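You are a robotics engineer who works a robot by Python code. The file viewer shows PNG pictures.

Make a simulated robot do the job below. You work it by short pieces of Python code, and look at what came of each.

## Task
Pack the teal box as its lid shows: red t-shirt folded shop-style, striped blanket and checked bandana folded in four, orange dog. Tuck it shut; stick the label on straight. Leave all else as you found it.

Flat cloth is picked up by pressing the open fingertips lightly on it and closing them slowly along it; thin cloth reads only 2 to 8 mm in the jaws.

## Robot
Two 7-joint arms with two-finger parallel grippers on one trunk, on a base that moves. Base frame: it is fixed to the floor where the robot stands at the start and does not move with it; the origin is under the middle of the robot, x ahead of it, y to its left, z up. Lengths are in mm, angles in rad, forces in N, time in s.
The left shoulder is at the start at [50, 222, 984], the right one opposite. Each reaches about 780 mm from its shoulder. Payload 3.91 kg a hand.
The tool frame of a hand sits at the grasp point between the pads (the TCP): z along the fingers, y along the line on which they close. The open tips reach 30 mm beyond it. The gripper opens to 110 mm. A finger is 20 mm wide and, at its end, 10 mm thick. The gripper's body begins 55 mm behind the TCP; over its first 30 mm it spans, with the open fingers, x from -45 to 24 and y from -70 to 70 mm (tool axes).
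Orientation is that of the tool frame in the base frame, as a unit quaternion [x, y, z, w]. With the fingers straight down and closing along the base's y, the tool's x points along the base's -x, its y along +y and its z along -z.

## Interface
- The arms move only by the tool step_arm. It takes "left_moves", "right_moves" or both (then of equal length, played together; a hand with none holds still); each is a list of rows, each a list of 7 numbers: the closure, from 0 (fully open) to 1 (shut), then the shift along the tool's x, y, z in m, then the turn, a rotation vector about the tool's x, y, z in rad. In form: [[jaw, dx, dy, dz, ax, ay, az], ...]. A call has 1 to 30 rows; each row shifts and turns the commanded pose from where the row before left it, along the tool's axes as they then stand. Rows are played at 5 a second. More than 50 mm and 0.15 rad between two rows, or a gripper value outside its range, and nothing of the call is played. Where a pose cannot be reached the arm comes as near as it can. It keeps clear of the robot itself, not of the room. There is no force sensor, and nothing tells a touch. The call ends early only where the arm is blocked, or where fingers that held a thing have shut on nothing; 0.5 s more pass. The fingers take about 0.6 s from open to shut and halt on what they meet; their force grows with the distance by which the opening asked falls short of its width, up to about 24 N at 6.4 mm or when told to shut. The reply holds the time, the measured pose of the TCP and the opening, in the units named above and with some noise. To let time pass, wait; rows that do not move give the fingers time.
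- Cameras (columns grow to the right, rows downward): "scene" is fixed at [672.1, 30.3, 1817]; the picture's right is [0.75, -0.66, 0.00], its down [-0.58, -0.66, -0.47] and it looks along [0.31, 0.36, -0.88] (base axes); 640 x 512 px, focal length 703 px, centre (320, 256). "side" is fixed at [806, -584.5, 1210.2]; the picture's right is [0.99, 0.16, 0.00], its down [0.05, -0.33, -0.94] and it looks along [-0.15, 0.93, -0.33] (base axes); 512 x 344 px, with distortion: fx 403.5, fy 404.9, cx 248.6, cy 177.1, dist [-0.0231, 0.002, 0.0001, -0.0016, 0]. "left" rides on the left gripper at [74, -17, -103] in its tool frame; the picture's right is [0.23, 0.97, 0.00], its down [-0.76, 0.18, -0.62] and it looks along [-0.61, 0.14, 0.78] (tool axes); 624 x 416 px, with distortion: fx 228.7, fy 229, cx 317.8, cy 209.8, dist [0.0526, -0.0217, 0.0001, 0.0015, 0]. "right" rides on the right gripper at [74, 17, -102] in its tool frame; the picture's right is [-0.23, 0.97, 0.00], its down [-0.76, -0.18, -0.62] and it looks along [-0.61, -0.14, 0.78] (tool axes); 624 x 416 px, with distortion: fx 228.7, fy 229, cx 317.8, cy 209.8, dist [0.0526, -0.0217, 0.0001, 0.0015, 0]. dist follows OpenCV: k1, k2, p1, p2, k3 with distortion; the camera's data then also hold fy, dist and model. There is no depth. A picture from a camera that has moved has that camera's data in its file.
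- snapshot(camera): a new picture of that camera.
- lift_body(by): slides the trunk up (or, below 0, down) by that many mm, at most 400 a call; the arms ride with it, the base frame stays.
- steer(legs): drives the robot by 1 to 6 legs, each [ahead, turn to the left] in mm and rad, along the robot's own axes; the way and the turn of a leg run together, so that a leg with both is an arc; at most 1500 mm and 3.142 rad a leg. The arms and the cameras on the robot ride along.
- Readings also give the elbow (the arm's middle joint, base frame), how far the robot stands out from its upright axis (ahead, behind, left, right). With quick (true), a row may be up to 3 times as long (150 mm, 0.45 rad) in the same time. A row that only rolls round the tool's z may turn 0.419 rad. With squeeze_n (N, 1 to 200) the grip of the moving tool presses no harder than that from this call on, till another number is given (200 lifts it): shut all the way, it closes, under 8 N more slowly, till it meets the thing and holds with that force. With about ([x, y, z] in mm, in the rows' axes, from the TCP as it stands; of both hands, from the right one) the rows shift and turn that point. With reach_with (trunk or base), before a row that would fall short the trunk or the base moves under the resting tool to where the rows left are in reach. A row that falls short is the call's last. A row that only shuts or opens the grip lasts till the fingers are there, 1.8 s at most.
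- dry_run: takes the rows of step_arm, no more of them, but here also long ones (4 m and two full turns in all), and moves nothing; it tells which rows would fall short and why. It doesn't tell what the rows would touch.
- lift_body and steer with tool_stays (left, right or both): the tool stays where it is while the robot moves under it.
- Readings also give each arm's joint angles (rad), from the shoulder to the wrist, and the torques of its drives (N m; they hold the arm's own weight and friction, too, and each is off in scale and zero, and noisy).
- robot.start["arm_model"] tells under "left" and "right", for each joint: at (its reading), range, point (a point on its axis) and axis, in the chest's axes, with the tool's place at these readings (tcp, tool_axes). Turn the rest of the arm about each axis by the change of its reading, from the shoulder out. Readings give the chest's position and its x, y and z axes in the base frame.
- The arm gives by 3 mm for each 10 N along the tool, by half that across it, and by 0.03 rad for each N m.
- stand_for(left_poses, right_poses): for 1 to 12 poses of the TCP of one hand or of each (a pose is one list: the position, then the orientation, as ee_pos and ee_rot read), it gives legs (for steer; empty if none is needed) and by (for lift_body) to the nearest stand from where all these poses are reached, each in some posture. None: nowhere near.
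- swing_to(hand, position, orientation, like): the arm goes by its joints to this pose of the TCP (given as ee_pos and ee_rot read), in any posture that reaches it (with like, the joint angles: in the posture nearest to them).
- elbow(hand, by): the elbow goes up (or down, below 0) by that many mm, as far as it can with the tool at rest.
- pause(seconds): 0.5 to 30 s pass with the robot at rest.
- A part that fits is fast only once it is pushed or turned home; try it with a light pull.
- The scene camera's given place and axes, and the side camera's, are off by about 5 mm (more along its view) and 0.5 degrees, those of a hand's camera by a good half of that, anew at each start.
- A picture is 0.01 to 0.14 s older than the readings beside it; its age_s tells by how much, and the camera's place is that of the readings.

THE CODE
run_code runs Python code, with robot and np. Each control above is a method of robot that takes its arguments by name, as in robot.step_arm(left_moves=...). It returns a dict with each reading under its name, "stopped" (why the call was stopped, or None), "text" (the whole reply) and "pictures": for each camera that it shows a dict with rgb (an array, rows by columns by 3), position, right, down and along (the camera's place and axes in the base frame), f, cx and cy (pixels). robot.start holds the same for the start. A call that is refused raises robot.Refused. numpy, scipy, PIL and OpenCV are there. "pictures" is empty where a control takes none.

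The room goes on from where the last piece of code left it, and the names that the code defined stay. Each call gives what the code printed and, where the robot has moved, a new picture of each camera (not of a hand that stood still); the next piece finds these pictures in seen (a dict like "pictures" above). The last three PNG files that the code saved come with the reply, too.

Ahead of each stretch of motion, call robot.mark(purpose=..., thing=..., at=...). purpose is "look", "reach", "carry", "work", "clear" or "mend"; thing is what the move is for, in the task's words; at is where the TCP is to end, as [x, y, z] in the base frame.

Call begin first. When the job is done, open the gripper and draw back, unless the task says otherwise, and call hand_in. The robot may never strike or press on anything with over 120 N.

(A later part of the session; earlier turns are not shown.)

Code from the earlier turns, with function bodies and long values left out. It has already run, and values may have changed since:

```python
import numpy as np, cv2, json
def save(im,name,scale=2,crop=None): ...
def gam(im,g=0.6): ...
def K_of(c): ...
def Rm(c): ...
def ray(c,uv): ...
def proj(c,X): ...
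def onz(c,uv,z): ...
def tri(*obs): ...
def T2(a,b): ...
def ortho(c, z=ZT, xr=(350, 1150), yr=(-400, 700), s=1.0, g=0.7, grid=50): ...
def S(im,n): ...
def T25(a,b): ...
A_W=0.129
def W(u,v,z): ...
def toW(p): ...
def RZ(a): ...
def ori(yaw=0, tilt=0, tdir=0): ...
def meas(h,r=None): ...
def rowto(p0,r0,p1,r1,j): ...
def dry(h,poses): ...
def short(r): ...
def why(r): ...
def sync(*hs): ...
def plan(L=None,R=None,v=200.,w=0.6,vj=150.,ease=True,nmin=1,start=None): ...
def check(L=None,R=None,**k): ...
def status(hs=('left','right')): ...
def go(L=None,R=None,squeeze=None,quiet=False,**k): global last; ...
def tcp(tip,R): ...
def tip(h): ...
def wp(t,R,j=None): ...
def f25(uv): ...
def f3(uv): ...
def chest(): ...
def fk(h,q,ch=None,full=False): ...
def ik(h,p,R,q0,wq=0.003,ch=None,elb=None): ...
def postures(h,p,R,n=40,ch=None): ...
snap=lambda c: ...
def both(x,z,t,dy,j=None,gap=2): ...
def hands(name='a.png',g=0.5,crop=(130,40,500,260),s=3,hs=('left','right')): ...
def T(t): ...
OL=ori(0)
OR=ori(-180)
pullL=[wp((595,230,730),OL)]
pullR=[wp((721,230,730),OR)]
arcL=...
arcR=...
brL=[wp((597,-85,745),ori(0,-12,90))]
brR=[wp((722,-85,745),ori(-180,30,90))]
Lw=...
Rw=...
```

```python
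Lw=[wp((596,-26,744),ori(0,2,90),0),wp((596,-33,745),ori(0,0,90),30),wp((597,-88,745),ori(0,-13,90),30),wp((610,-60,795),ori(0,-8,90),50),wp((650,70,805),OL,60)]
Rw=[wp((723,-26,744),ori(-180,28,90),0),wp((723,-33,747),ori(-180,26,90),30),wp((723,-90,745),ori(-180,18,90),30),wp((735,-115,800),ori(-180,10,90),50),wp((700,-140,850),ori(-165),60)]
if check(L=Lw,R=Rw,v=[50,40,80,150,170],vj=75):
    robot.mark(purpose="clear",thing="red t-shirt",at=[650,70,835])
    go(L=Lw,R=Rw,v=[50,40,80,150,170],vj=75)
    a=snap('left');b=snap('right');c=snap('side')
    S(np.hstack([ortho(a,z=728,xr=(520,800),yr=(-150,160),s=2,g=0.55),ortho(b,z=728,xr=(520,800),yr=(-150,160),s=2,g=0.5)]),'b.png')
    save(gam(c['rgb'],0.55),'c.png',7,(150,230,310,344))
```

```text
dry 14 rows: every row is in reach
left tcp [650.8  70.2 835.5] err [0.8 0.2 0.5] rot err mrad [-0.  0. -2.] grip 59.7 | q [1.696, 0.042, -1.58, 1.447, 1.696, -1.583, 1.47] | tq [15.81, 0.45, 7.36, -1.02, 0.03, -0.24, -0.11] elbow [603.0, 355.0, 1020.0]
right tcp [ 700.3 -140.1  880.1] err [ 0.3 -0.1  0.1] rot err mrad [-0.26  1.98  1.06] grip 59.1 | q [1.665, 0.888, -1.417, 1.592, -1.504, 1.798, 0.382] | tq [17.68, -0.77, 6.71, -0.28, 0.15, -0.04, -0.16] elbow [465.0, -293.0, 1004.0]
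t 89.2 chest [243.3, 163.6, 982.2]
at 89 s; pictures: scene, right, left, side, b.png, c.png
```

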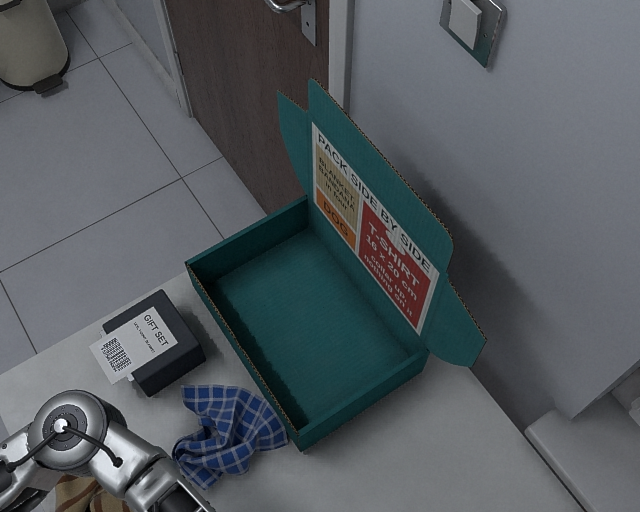

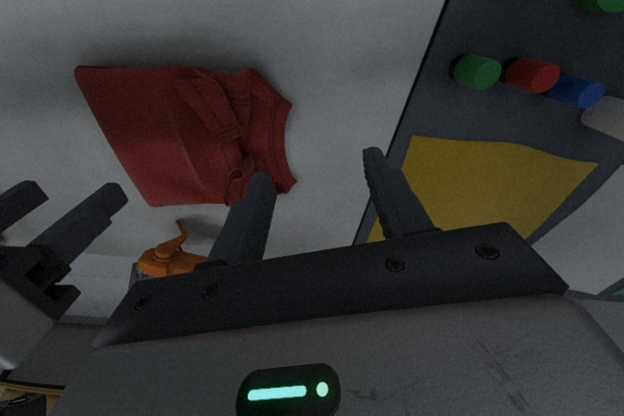

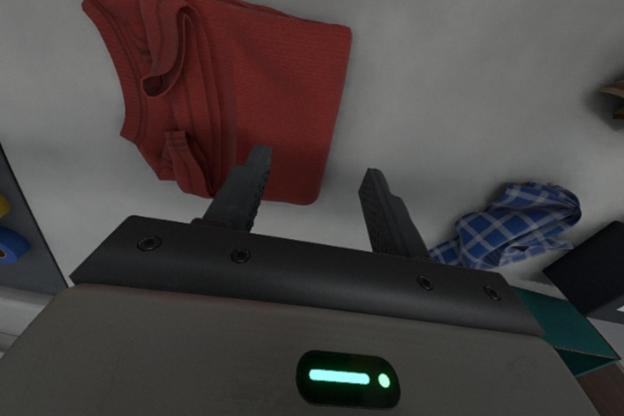

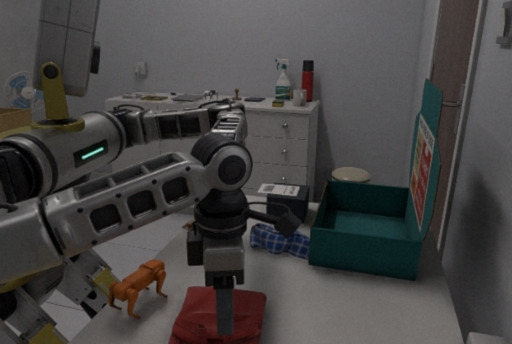

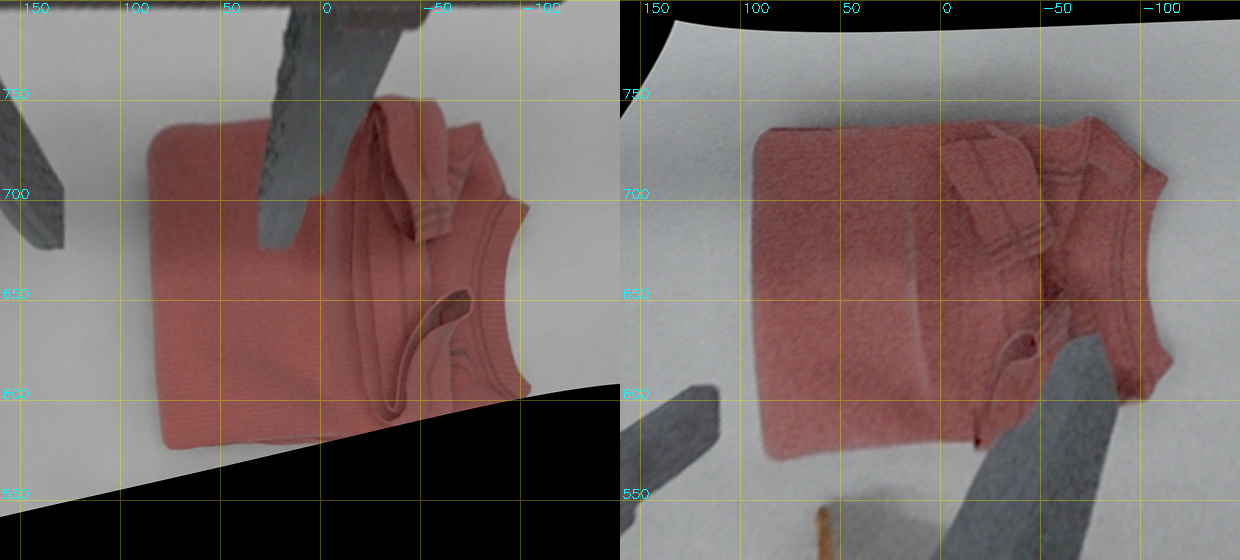

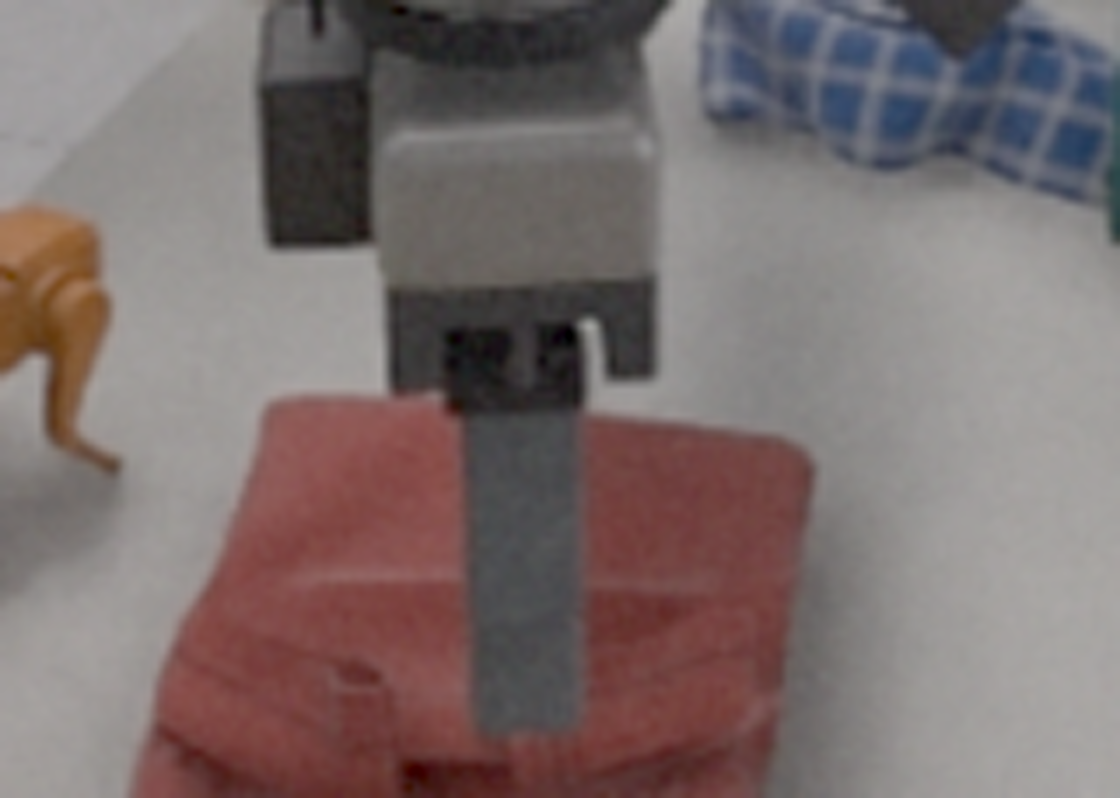

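```python
OG=ori(-3,5,-93)
Lw=[wp((656,69,755),OG,47),wp((656,69,714),OG,47)]
if check(L=Lw):
    robot.mark(purpose="reach",thing="red t-shirt",at=[656,72,744])
    go(L=Lw,v=[120,50])
    _=hands(crop=(40,0,600,280),s=2.2)
```

```text
dry 4 rows: every row is in reach
left tcp [656.8  72.  746.6] err [0.66 0.39 2.71] rot err mrad [-6.82 -2.18 -1.57] grip 46.7 | q [1.531, 0.099, -1.674, 1.489, 1.552, -1.368, 1.403] | tq [12.68, -0.27, 5.67, 0.59, 0.02, -0.15, -0.03] elbow [606.0, 372.0, 968.0]
t 91.0 chest [243.0, 163.8, 981.9]
at 91 s; pictures: scene, left, side, a.png
```

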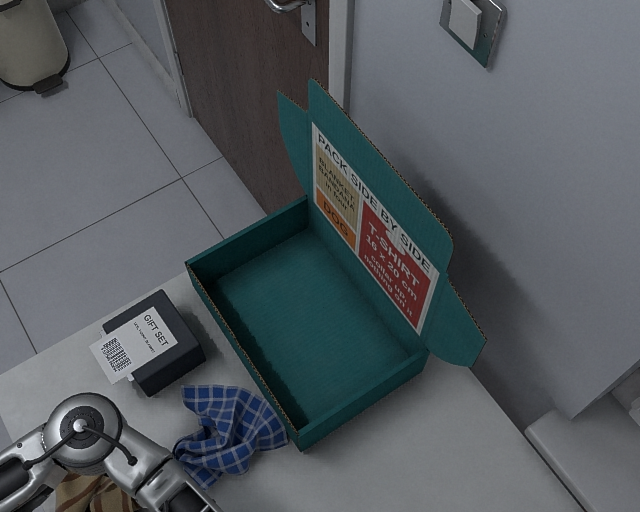

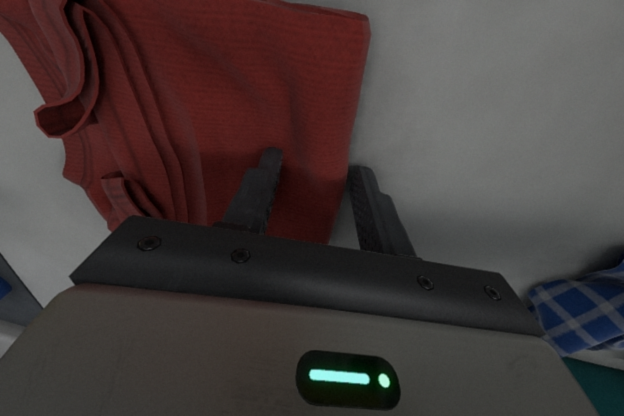

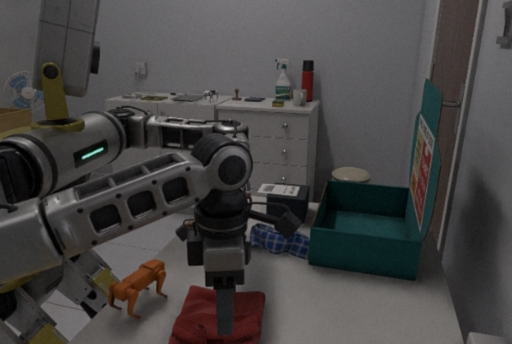

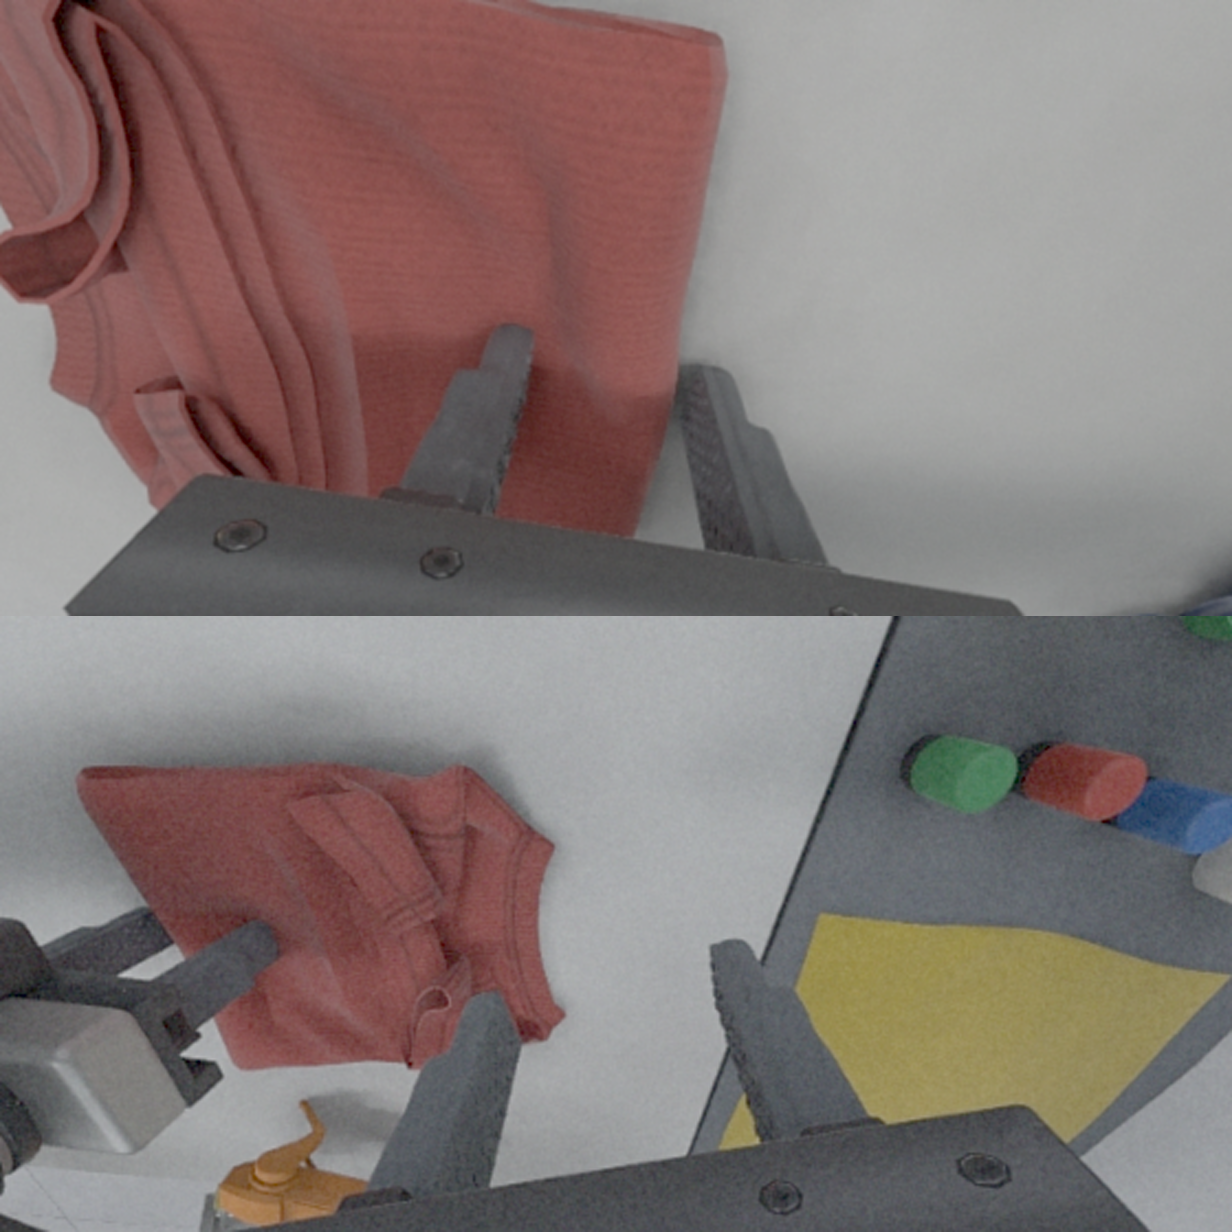

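```python
robot.mark(purpose="work",thing="red t-shirt",at=[656,66,744])
go(L=[wp((656,63,714.5),OG,0)],vj=32,ease=False)
_=hands(crop=(40,0,600,280),s=2.2)
```

```text
left tcp [656.5  66.  747.7] err [0.36 0.39 3.31] rot err mrad [-6.76 -0.27 -3.65] grip 7.8 | q [1.527, 0.08, -1.667, 1.468, 1.555, -1.375, 1.4] | tq [12.43, -1.0, 5.65, 0.0, 0.12, -0.05, -0.05] elbow [606.0, 366.0, 967.0]
t 94.0 chest [243.0, 163.8, 981.8]
at 94 s; pictures: scene, left, side, a.png
```

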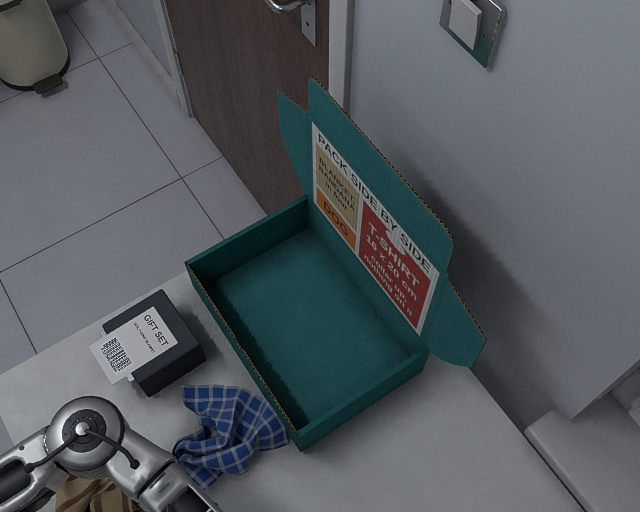

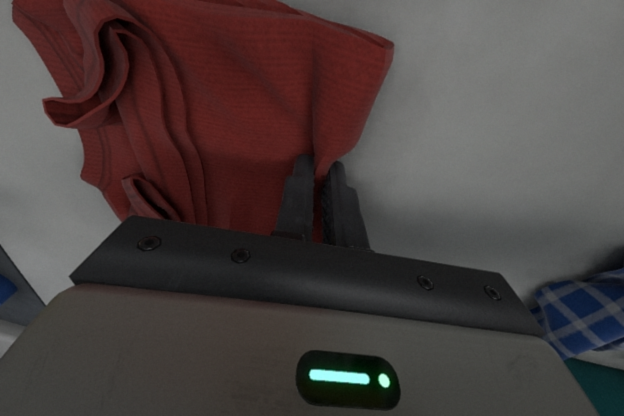

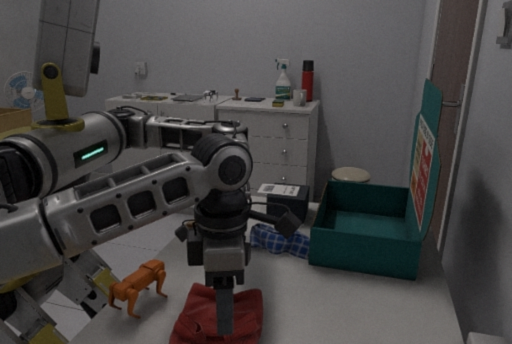

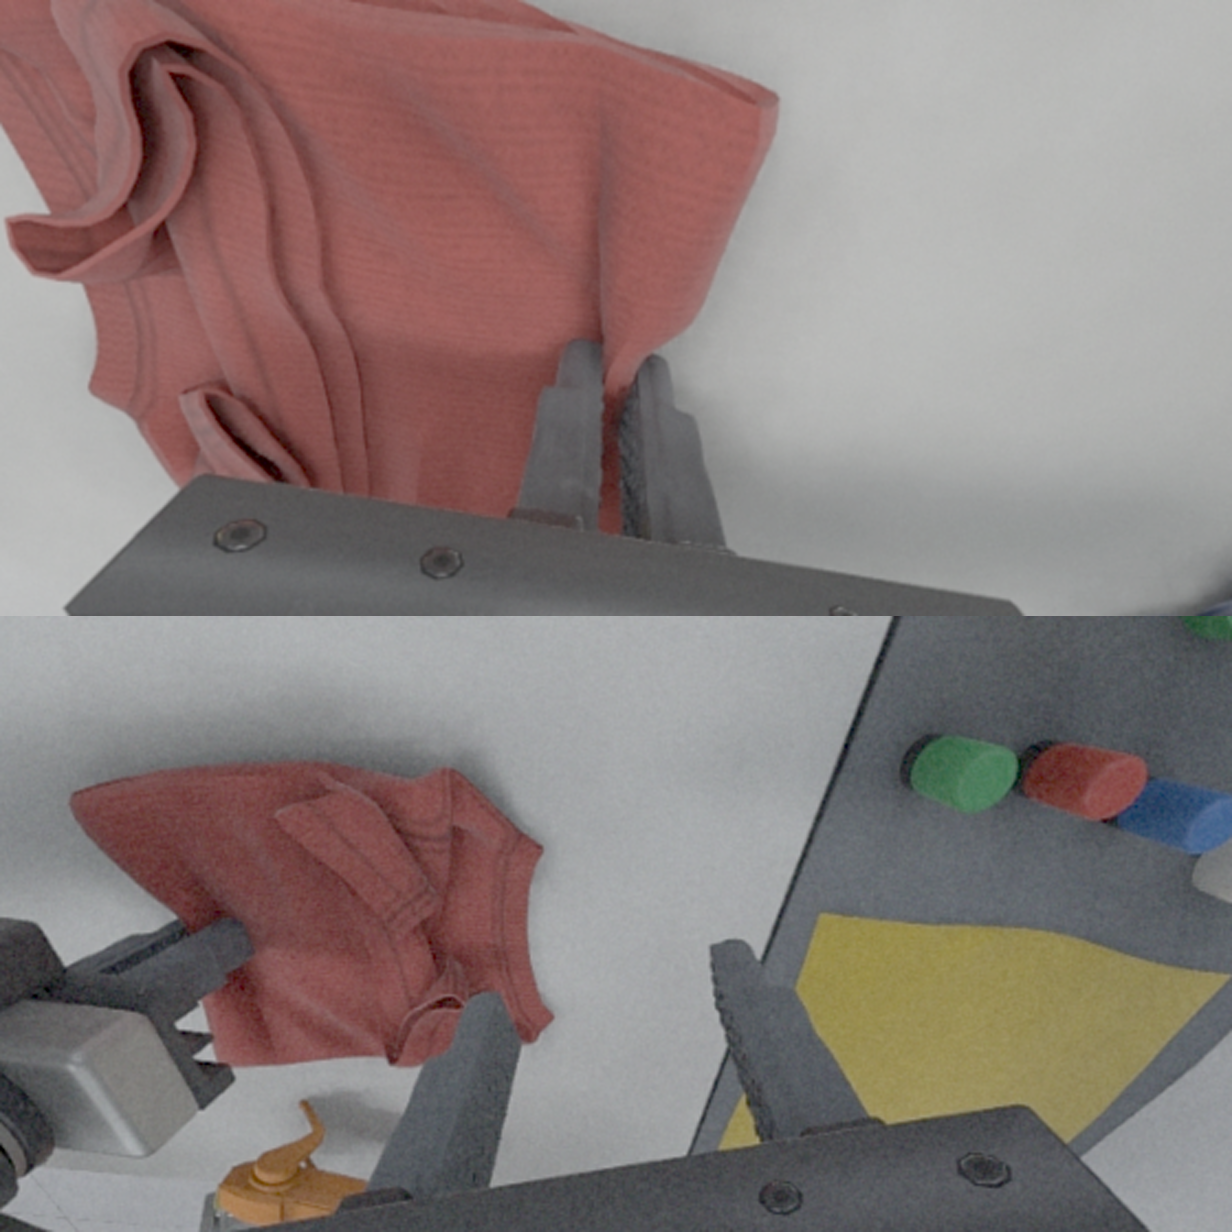

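```python
Lw=[wp((656,55,770),ori(-3,8,-93)),wp((660,35,860),ori(-5,5,-93)),wp((690,75,955),ori(-25))]
if check(L=Lw):
    robot.mark(purpose="carry",thing="red t-shirt",at=[690,75,985])
    go(L=Lw,v=[90,130,140])
    a=snap('left');b=snap('right');c=snap('side')
    save(gam(a['rgb'],0.5),'a.png',3,(130,0,500,260));save(gam(b['rgb'],0.5),'b.png',2);save(gam(c['rgb'],0.55),'c.png',4,(130,100,360,344))
```

```text
dry 8 rows: every row is in reach
left tcp [689.8  75.2 985. ] err [-0.2  0.2  0. ] rot err mrad [-3.47  2.82  0.73] grip 6.5 | q [1.934, -0.047, -1.436, 1.059, 1.845, -1.841, 0.803] | tq [16.04, 1.26, 6.49, -1.54, -0.09, -0.23, -0.08] elbow [581.0, 330.0, 1092.0]
t 96.9 chest [243.3, 163.7, 984.5]
at 99 s; pictures: scene, left, side, a.png, b.png, c.png
```

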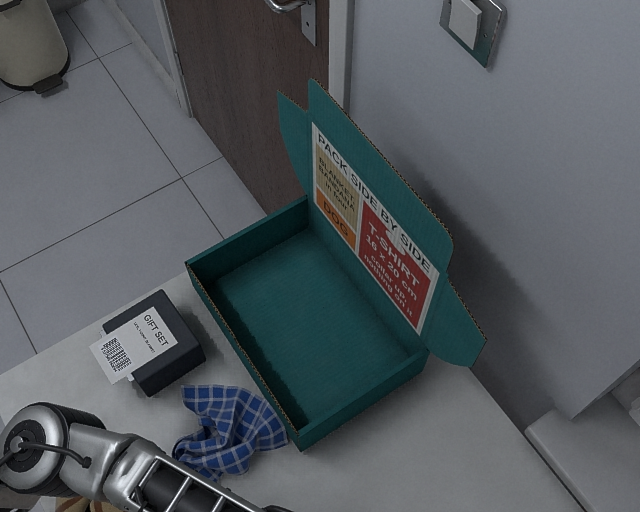

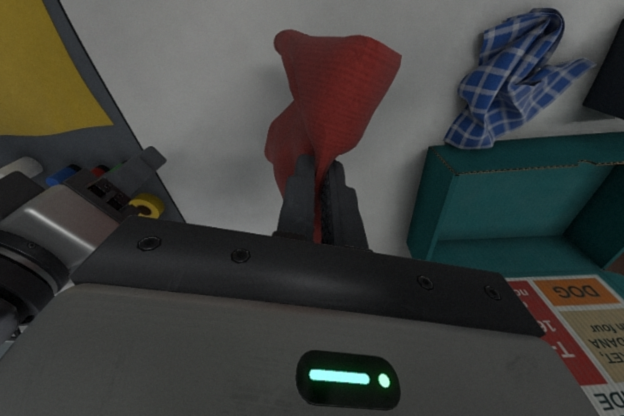

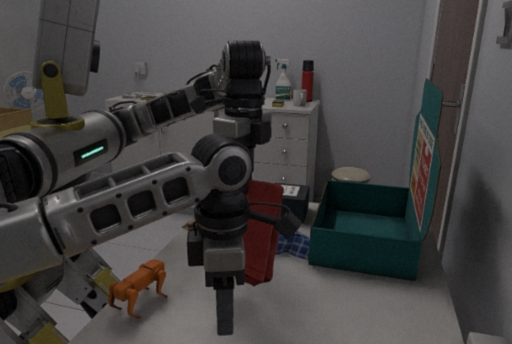

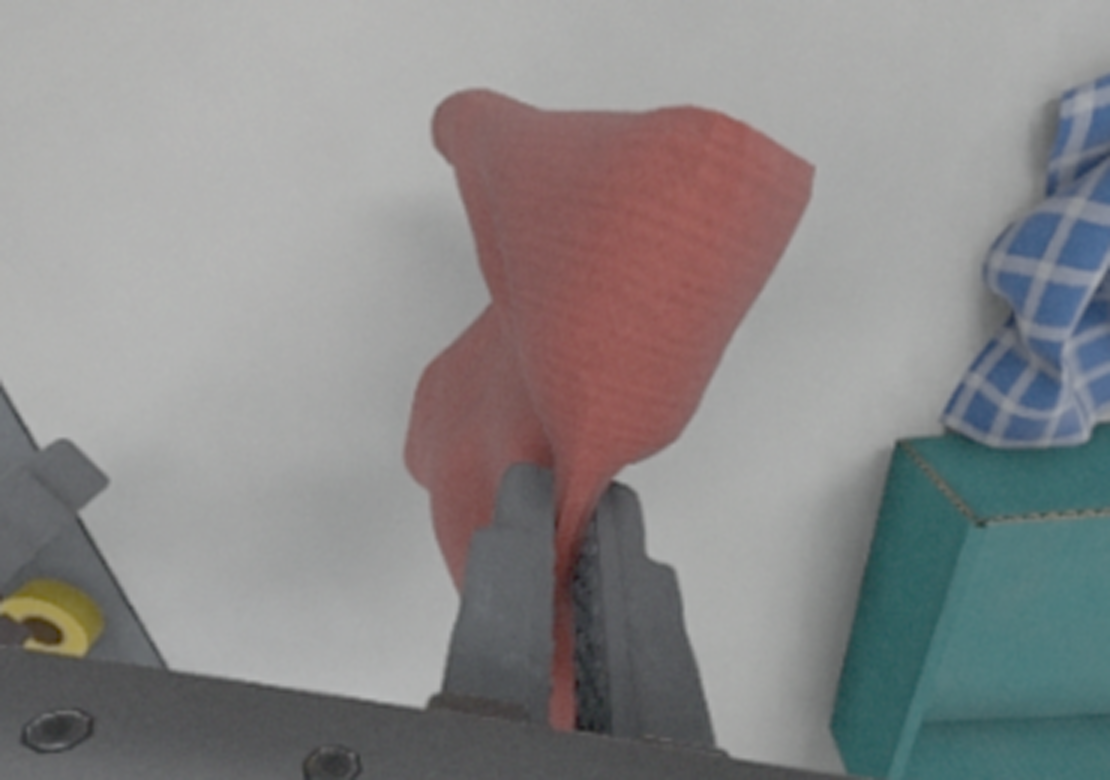

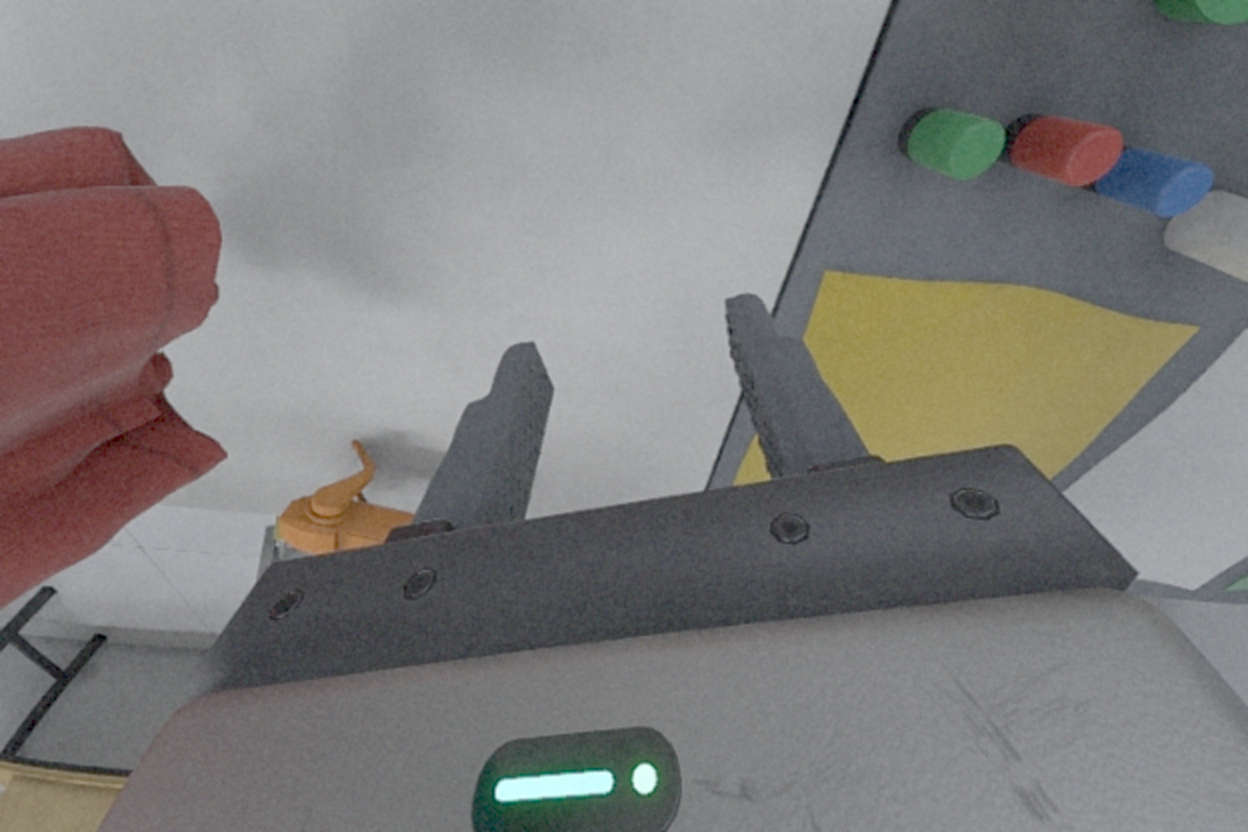

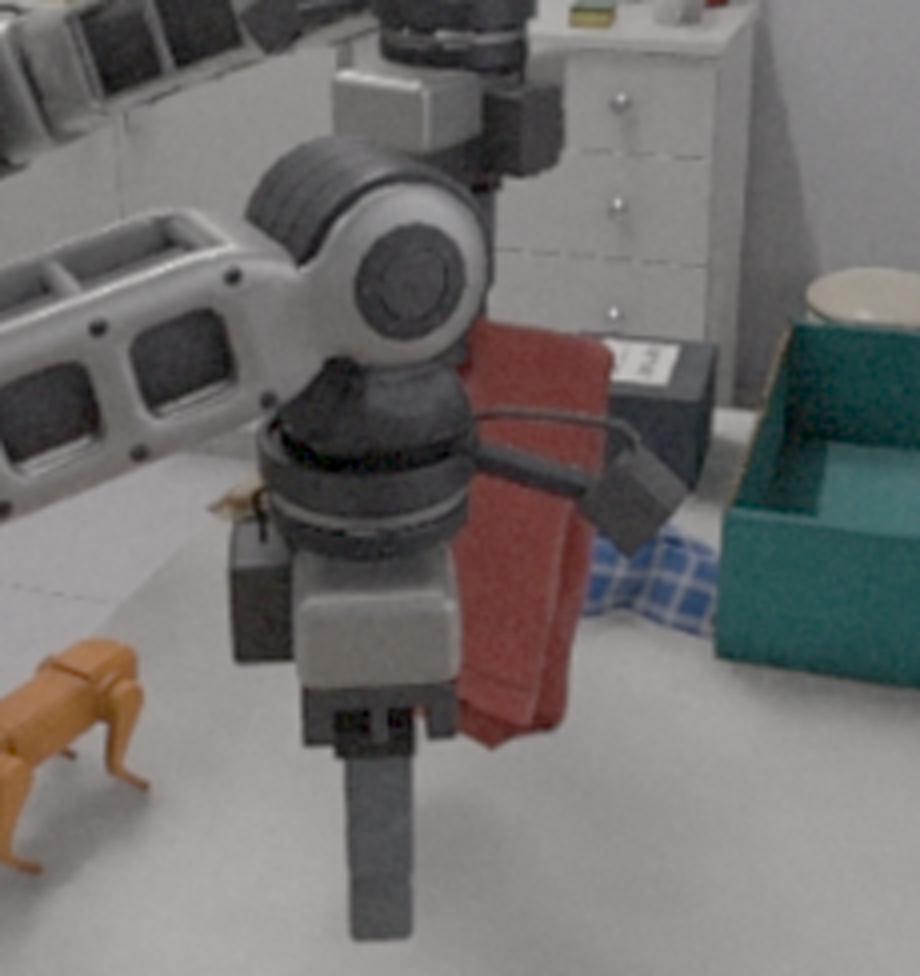

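```python
o,v=ray(c,(253,287)); print('lowest',o+v*(85-o[1])/v[1])
YW=-np.degrees(A_W)
def OB(t,yaw=-90): return ori(yaw+YW,t,YW)
Lw=[wp(W(770,290,1012),OB(12,-50)),wp(W(900,430,1015),OB(33,-85)),wp(W(955,445,975),OB(42)),wp(W(965,445,925),OB(44))]
lay=[wp(W(965,445,900),OB(44)),wp(W(915,445,850),OB(36)),wp(W(860,445,790),OB(20)),wp(W(822,445,738),OB(3))]
if check(L=Lw+lay):
    robot.mark(purpose="carry",thing="red t-shirt",at=[float(x) for x in W(822,445,768)])
    go(L=Lw,v=[170,170,130,90])
    a=snap('left');b=snap('scene');c=snap('side')
    save(gam(a['rgb'],0.5),'a.png',2);save(gam(b['rgb'],0.55),'b.png',4,(180,180,480,460));save(gam(c['rgb'],0.55),'c.png',5,(270,100,460,300))
```

```text
lowest [704.15  85.   742.77]
dry 23 rows: every row is in reach
left tcp [993.6 320.3 946.3] err [ 0.04  0.46 -0.28] rot err mrad [-1.77 -1.9  -2.92] grip 6.2 | q [1.73, 0.325, -1.52, 0.688, 1.342, -1.018, -1.216] | tq [20.78, -0.2, 5.83, 0.15, -0.2, 0.37, -0.14] elbow [597.0, 439.0, 1031.0]
t 102.5 chest [243.3, 163.8, 984.3]
at 104 s; pictures: scene, left, side, a.png, b.png, c.png
```

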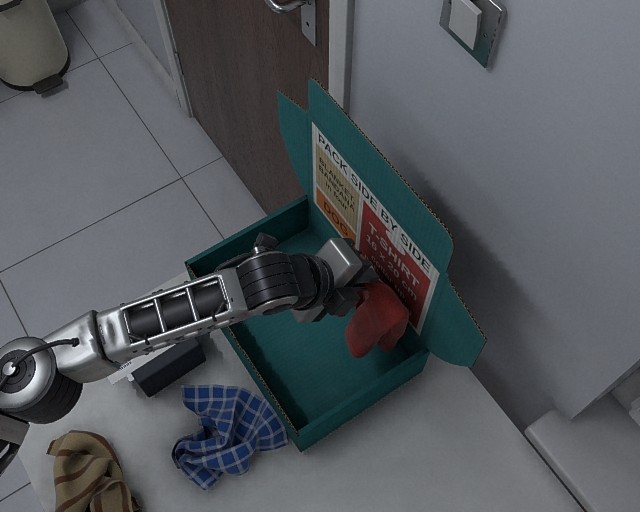

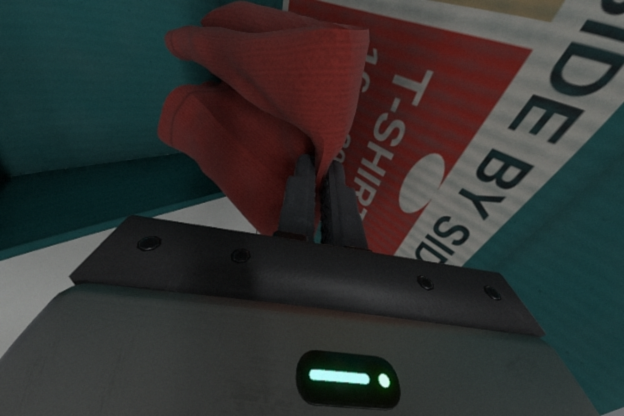

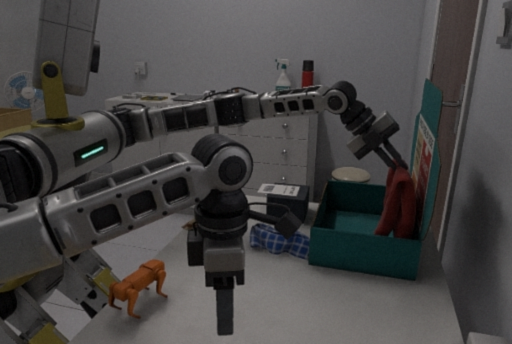

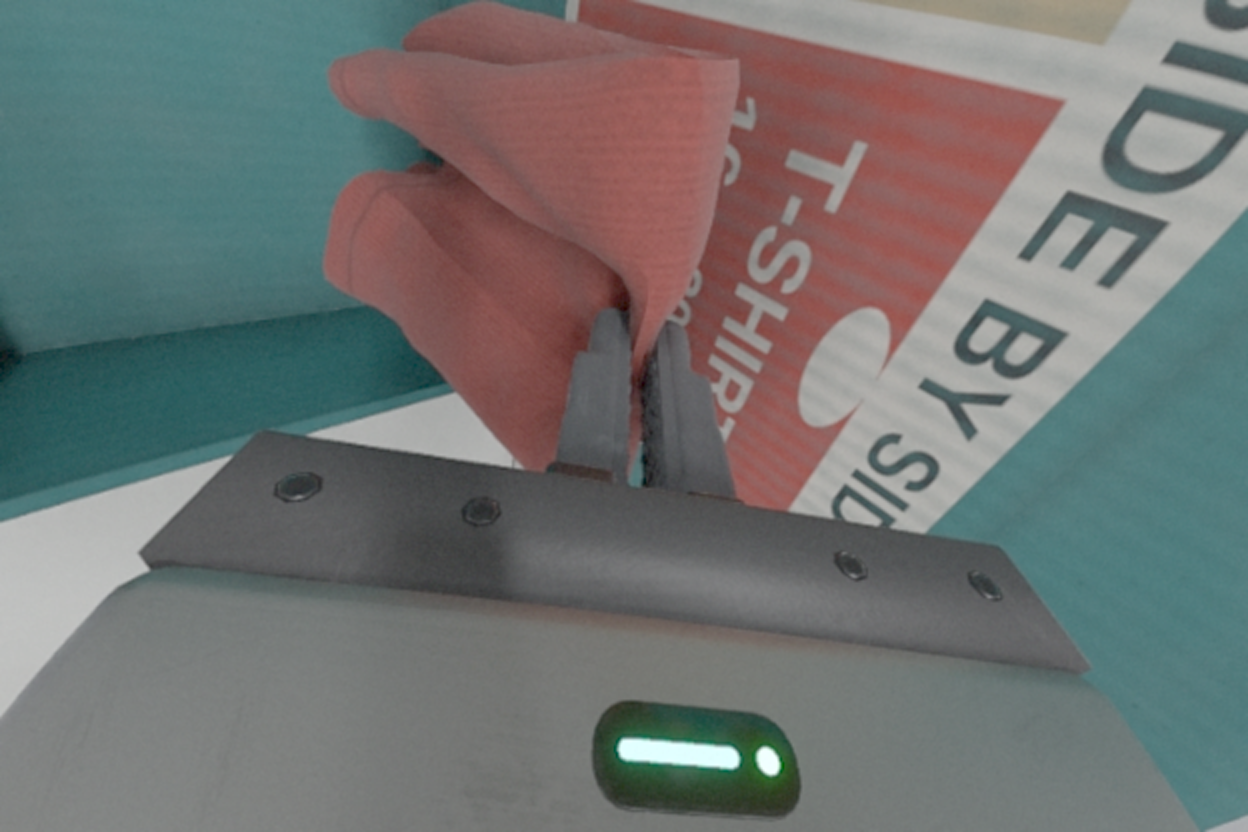

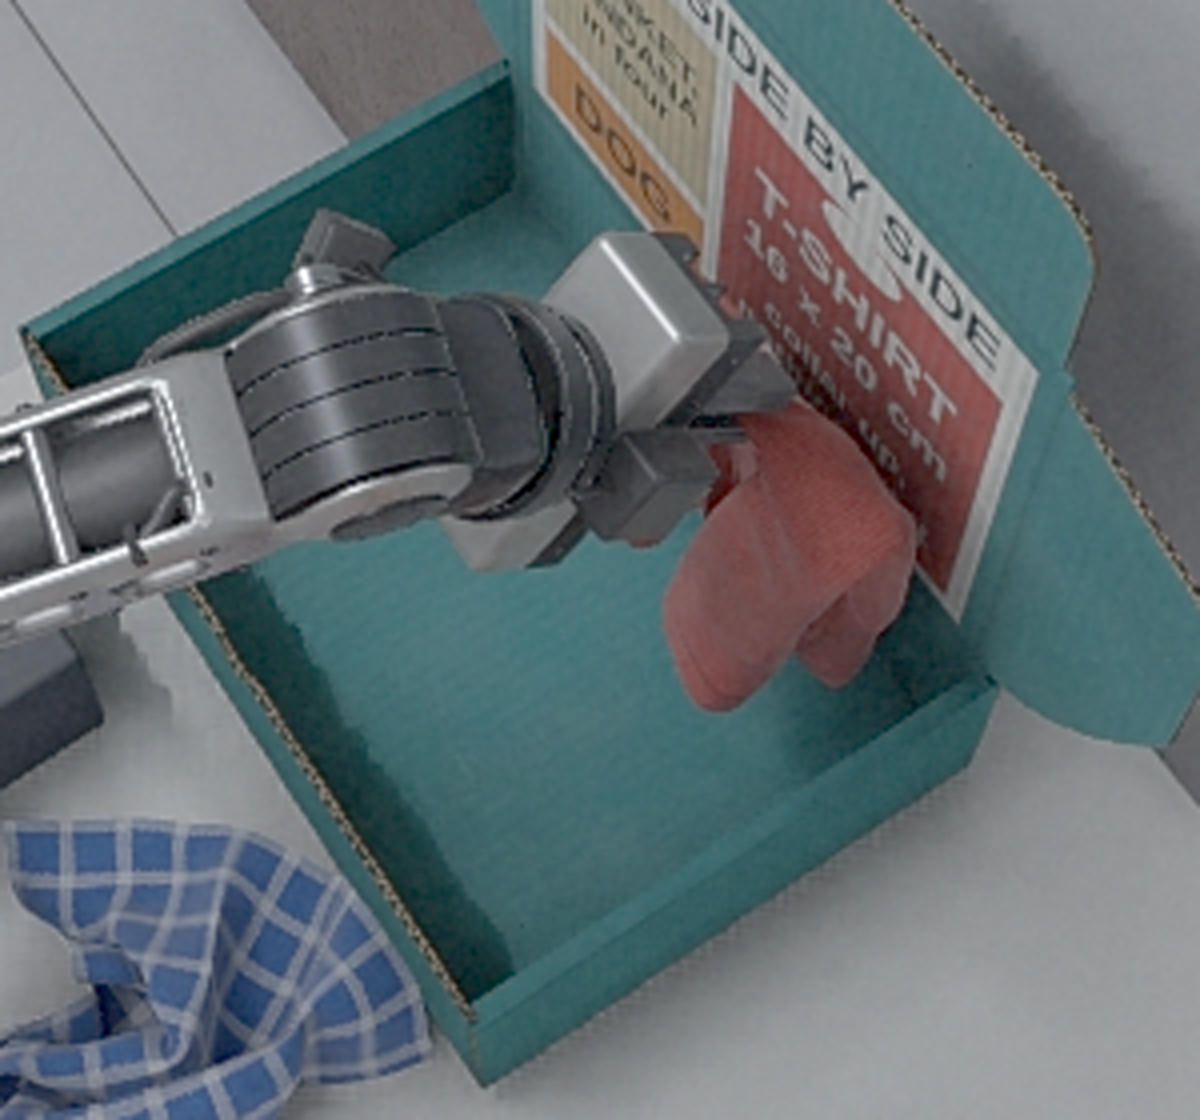

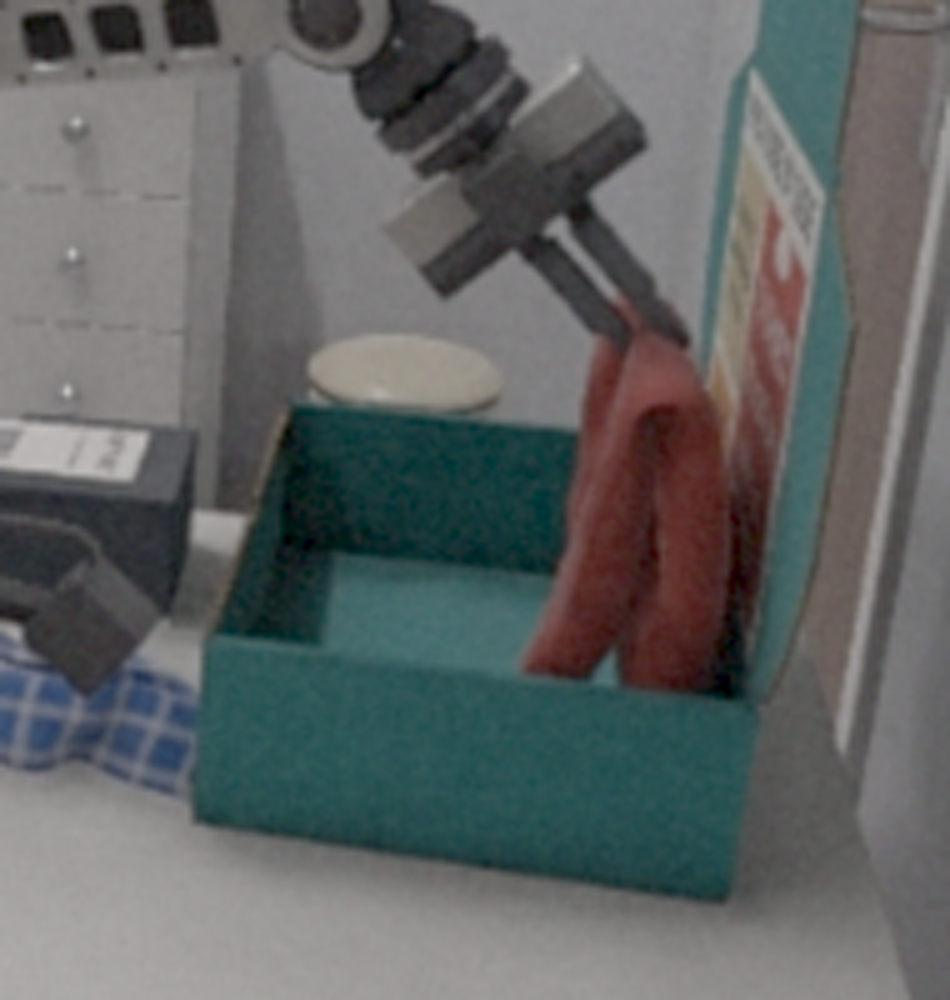

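```python
def fr(uv,s,o=(0,0)): return (np.array(uv)+.5)/s-.5+np.array(o)
def TW(*obs): X,e=tri(*obs); return toW(X),e
print('hem right corner',TW((a,fr((328,270),2)),(b,fr((715,711),4,(180,180)))))
print('hem left corner',TW((a,fr((331,75),2)),(b,fr((645,546),4,(180,180)))))
print('fold right corner',TW((b,fr((915,530),4,(180,180))),(c,fr((665,410),5,(270,100)))))
for z in (720,740,760): print(z,toW(onz(b,fr((835,687),4,(180,180)),z)),toW(onz(a,fr((405,45),2),z)))
print('floor',toW(onz(a,fr((20,355),2),715)),toW(onz(a,fr((370,308),2),715)),toW(onz(b,fr((512,190),4,(180,180)),715)))
```

```text
hem right corner (array([926.47, 403.64, 762.2 ]), [1.7, 1.7])
hem left corner (array([945.5 , 480.83, 750.6 ]), [3.1, 3.1])
fold right corner (array([967.74, 372.39, 927.1 ]), [13.4, 13.4])
720 [986.04 396.17 720.  ] [986.73 493.04 720.  ]
740 [980.14 391.07 740.  ] [978.02 494.9  740.  ]
760 [974.24 385.97 760.  ] [969.3  496.76 760.  ]
floor [813.21 355.43 715.  ] [955.78 354.6  715.  ] [1007.94  671.98  715.  ]
at 104 s; pictures: none, as the robot has not moved
```

```python
Lw=[wp(W(968,445,890),OB(43)),wp(W(940,445,884),OB(39)),wp(W(895,445,862),OB(31)),wp(W(852,445,818),OB(22))]
if check(L=Lw):
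    go(L=Lw,v=[70,90,100,100])
    a=snap('left');b=snap('scene');c=snap('side')
    save(gam(a['rgb'],0.5),'a.png',2);save(gam(b['rgb'],0.55),'b.png',4,(180,180,480,460));save(gam(c['rgb'],0.55),'c.png',5,(270,100,460,300))
```

```text
dry 6 rows: every row is in reach
left tcp [891.3 333.1 845.6] err [ 0.28 -0.04 -0.22] rot err mrad [-2.81  2.14 -4.16] grip 6.2 | q [1.649, 0.546, -1.581, 1.133, 1.426, -1.295, -1.028] | tq [17.97, -0.65, 7.74, -0.46, -0.11, -0.04, -0.12] elbow [581.0, 502.0, 1005.0]
t 106.4 chest [243.3, 163.7, 984.0]
at 107 s; pictures: scene, left, side, a.png, b.png, c.png
```

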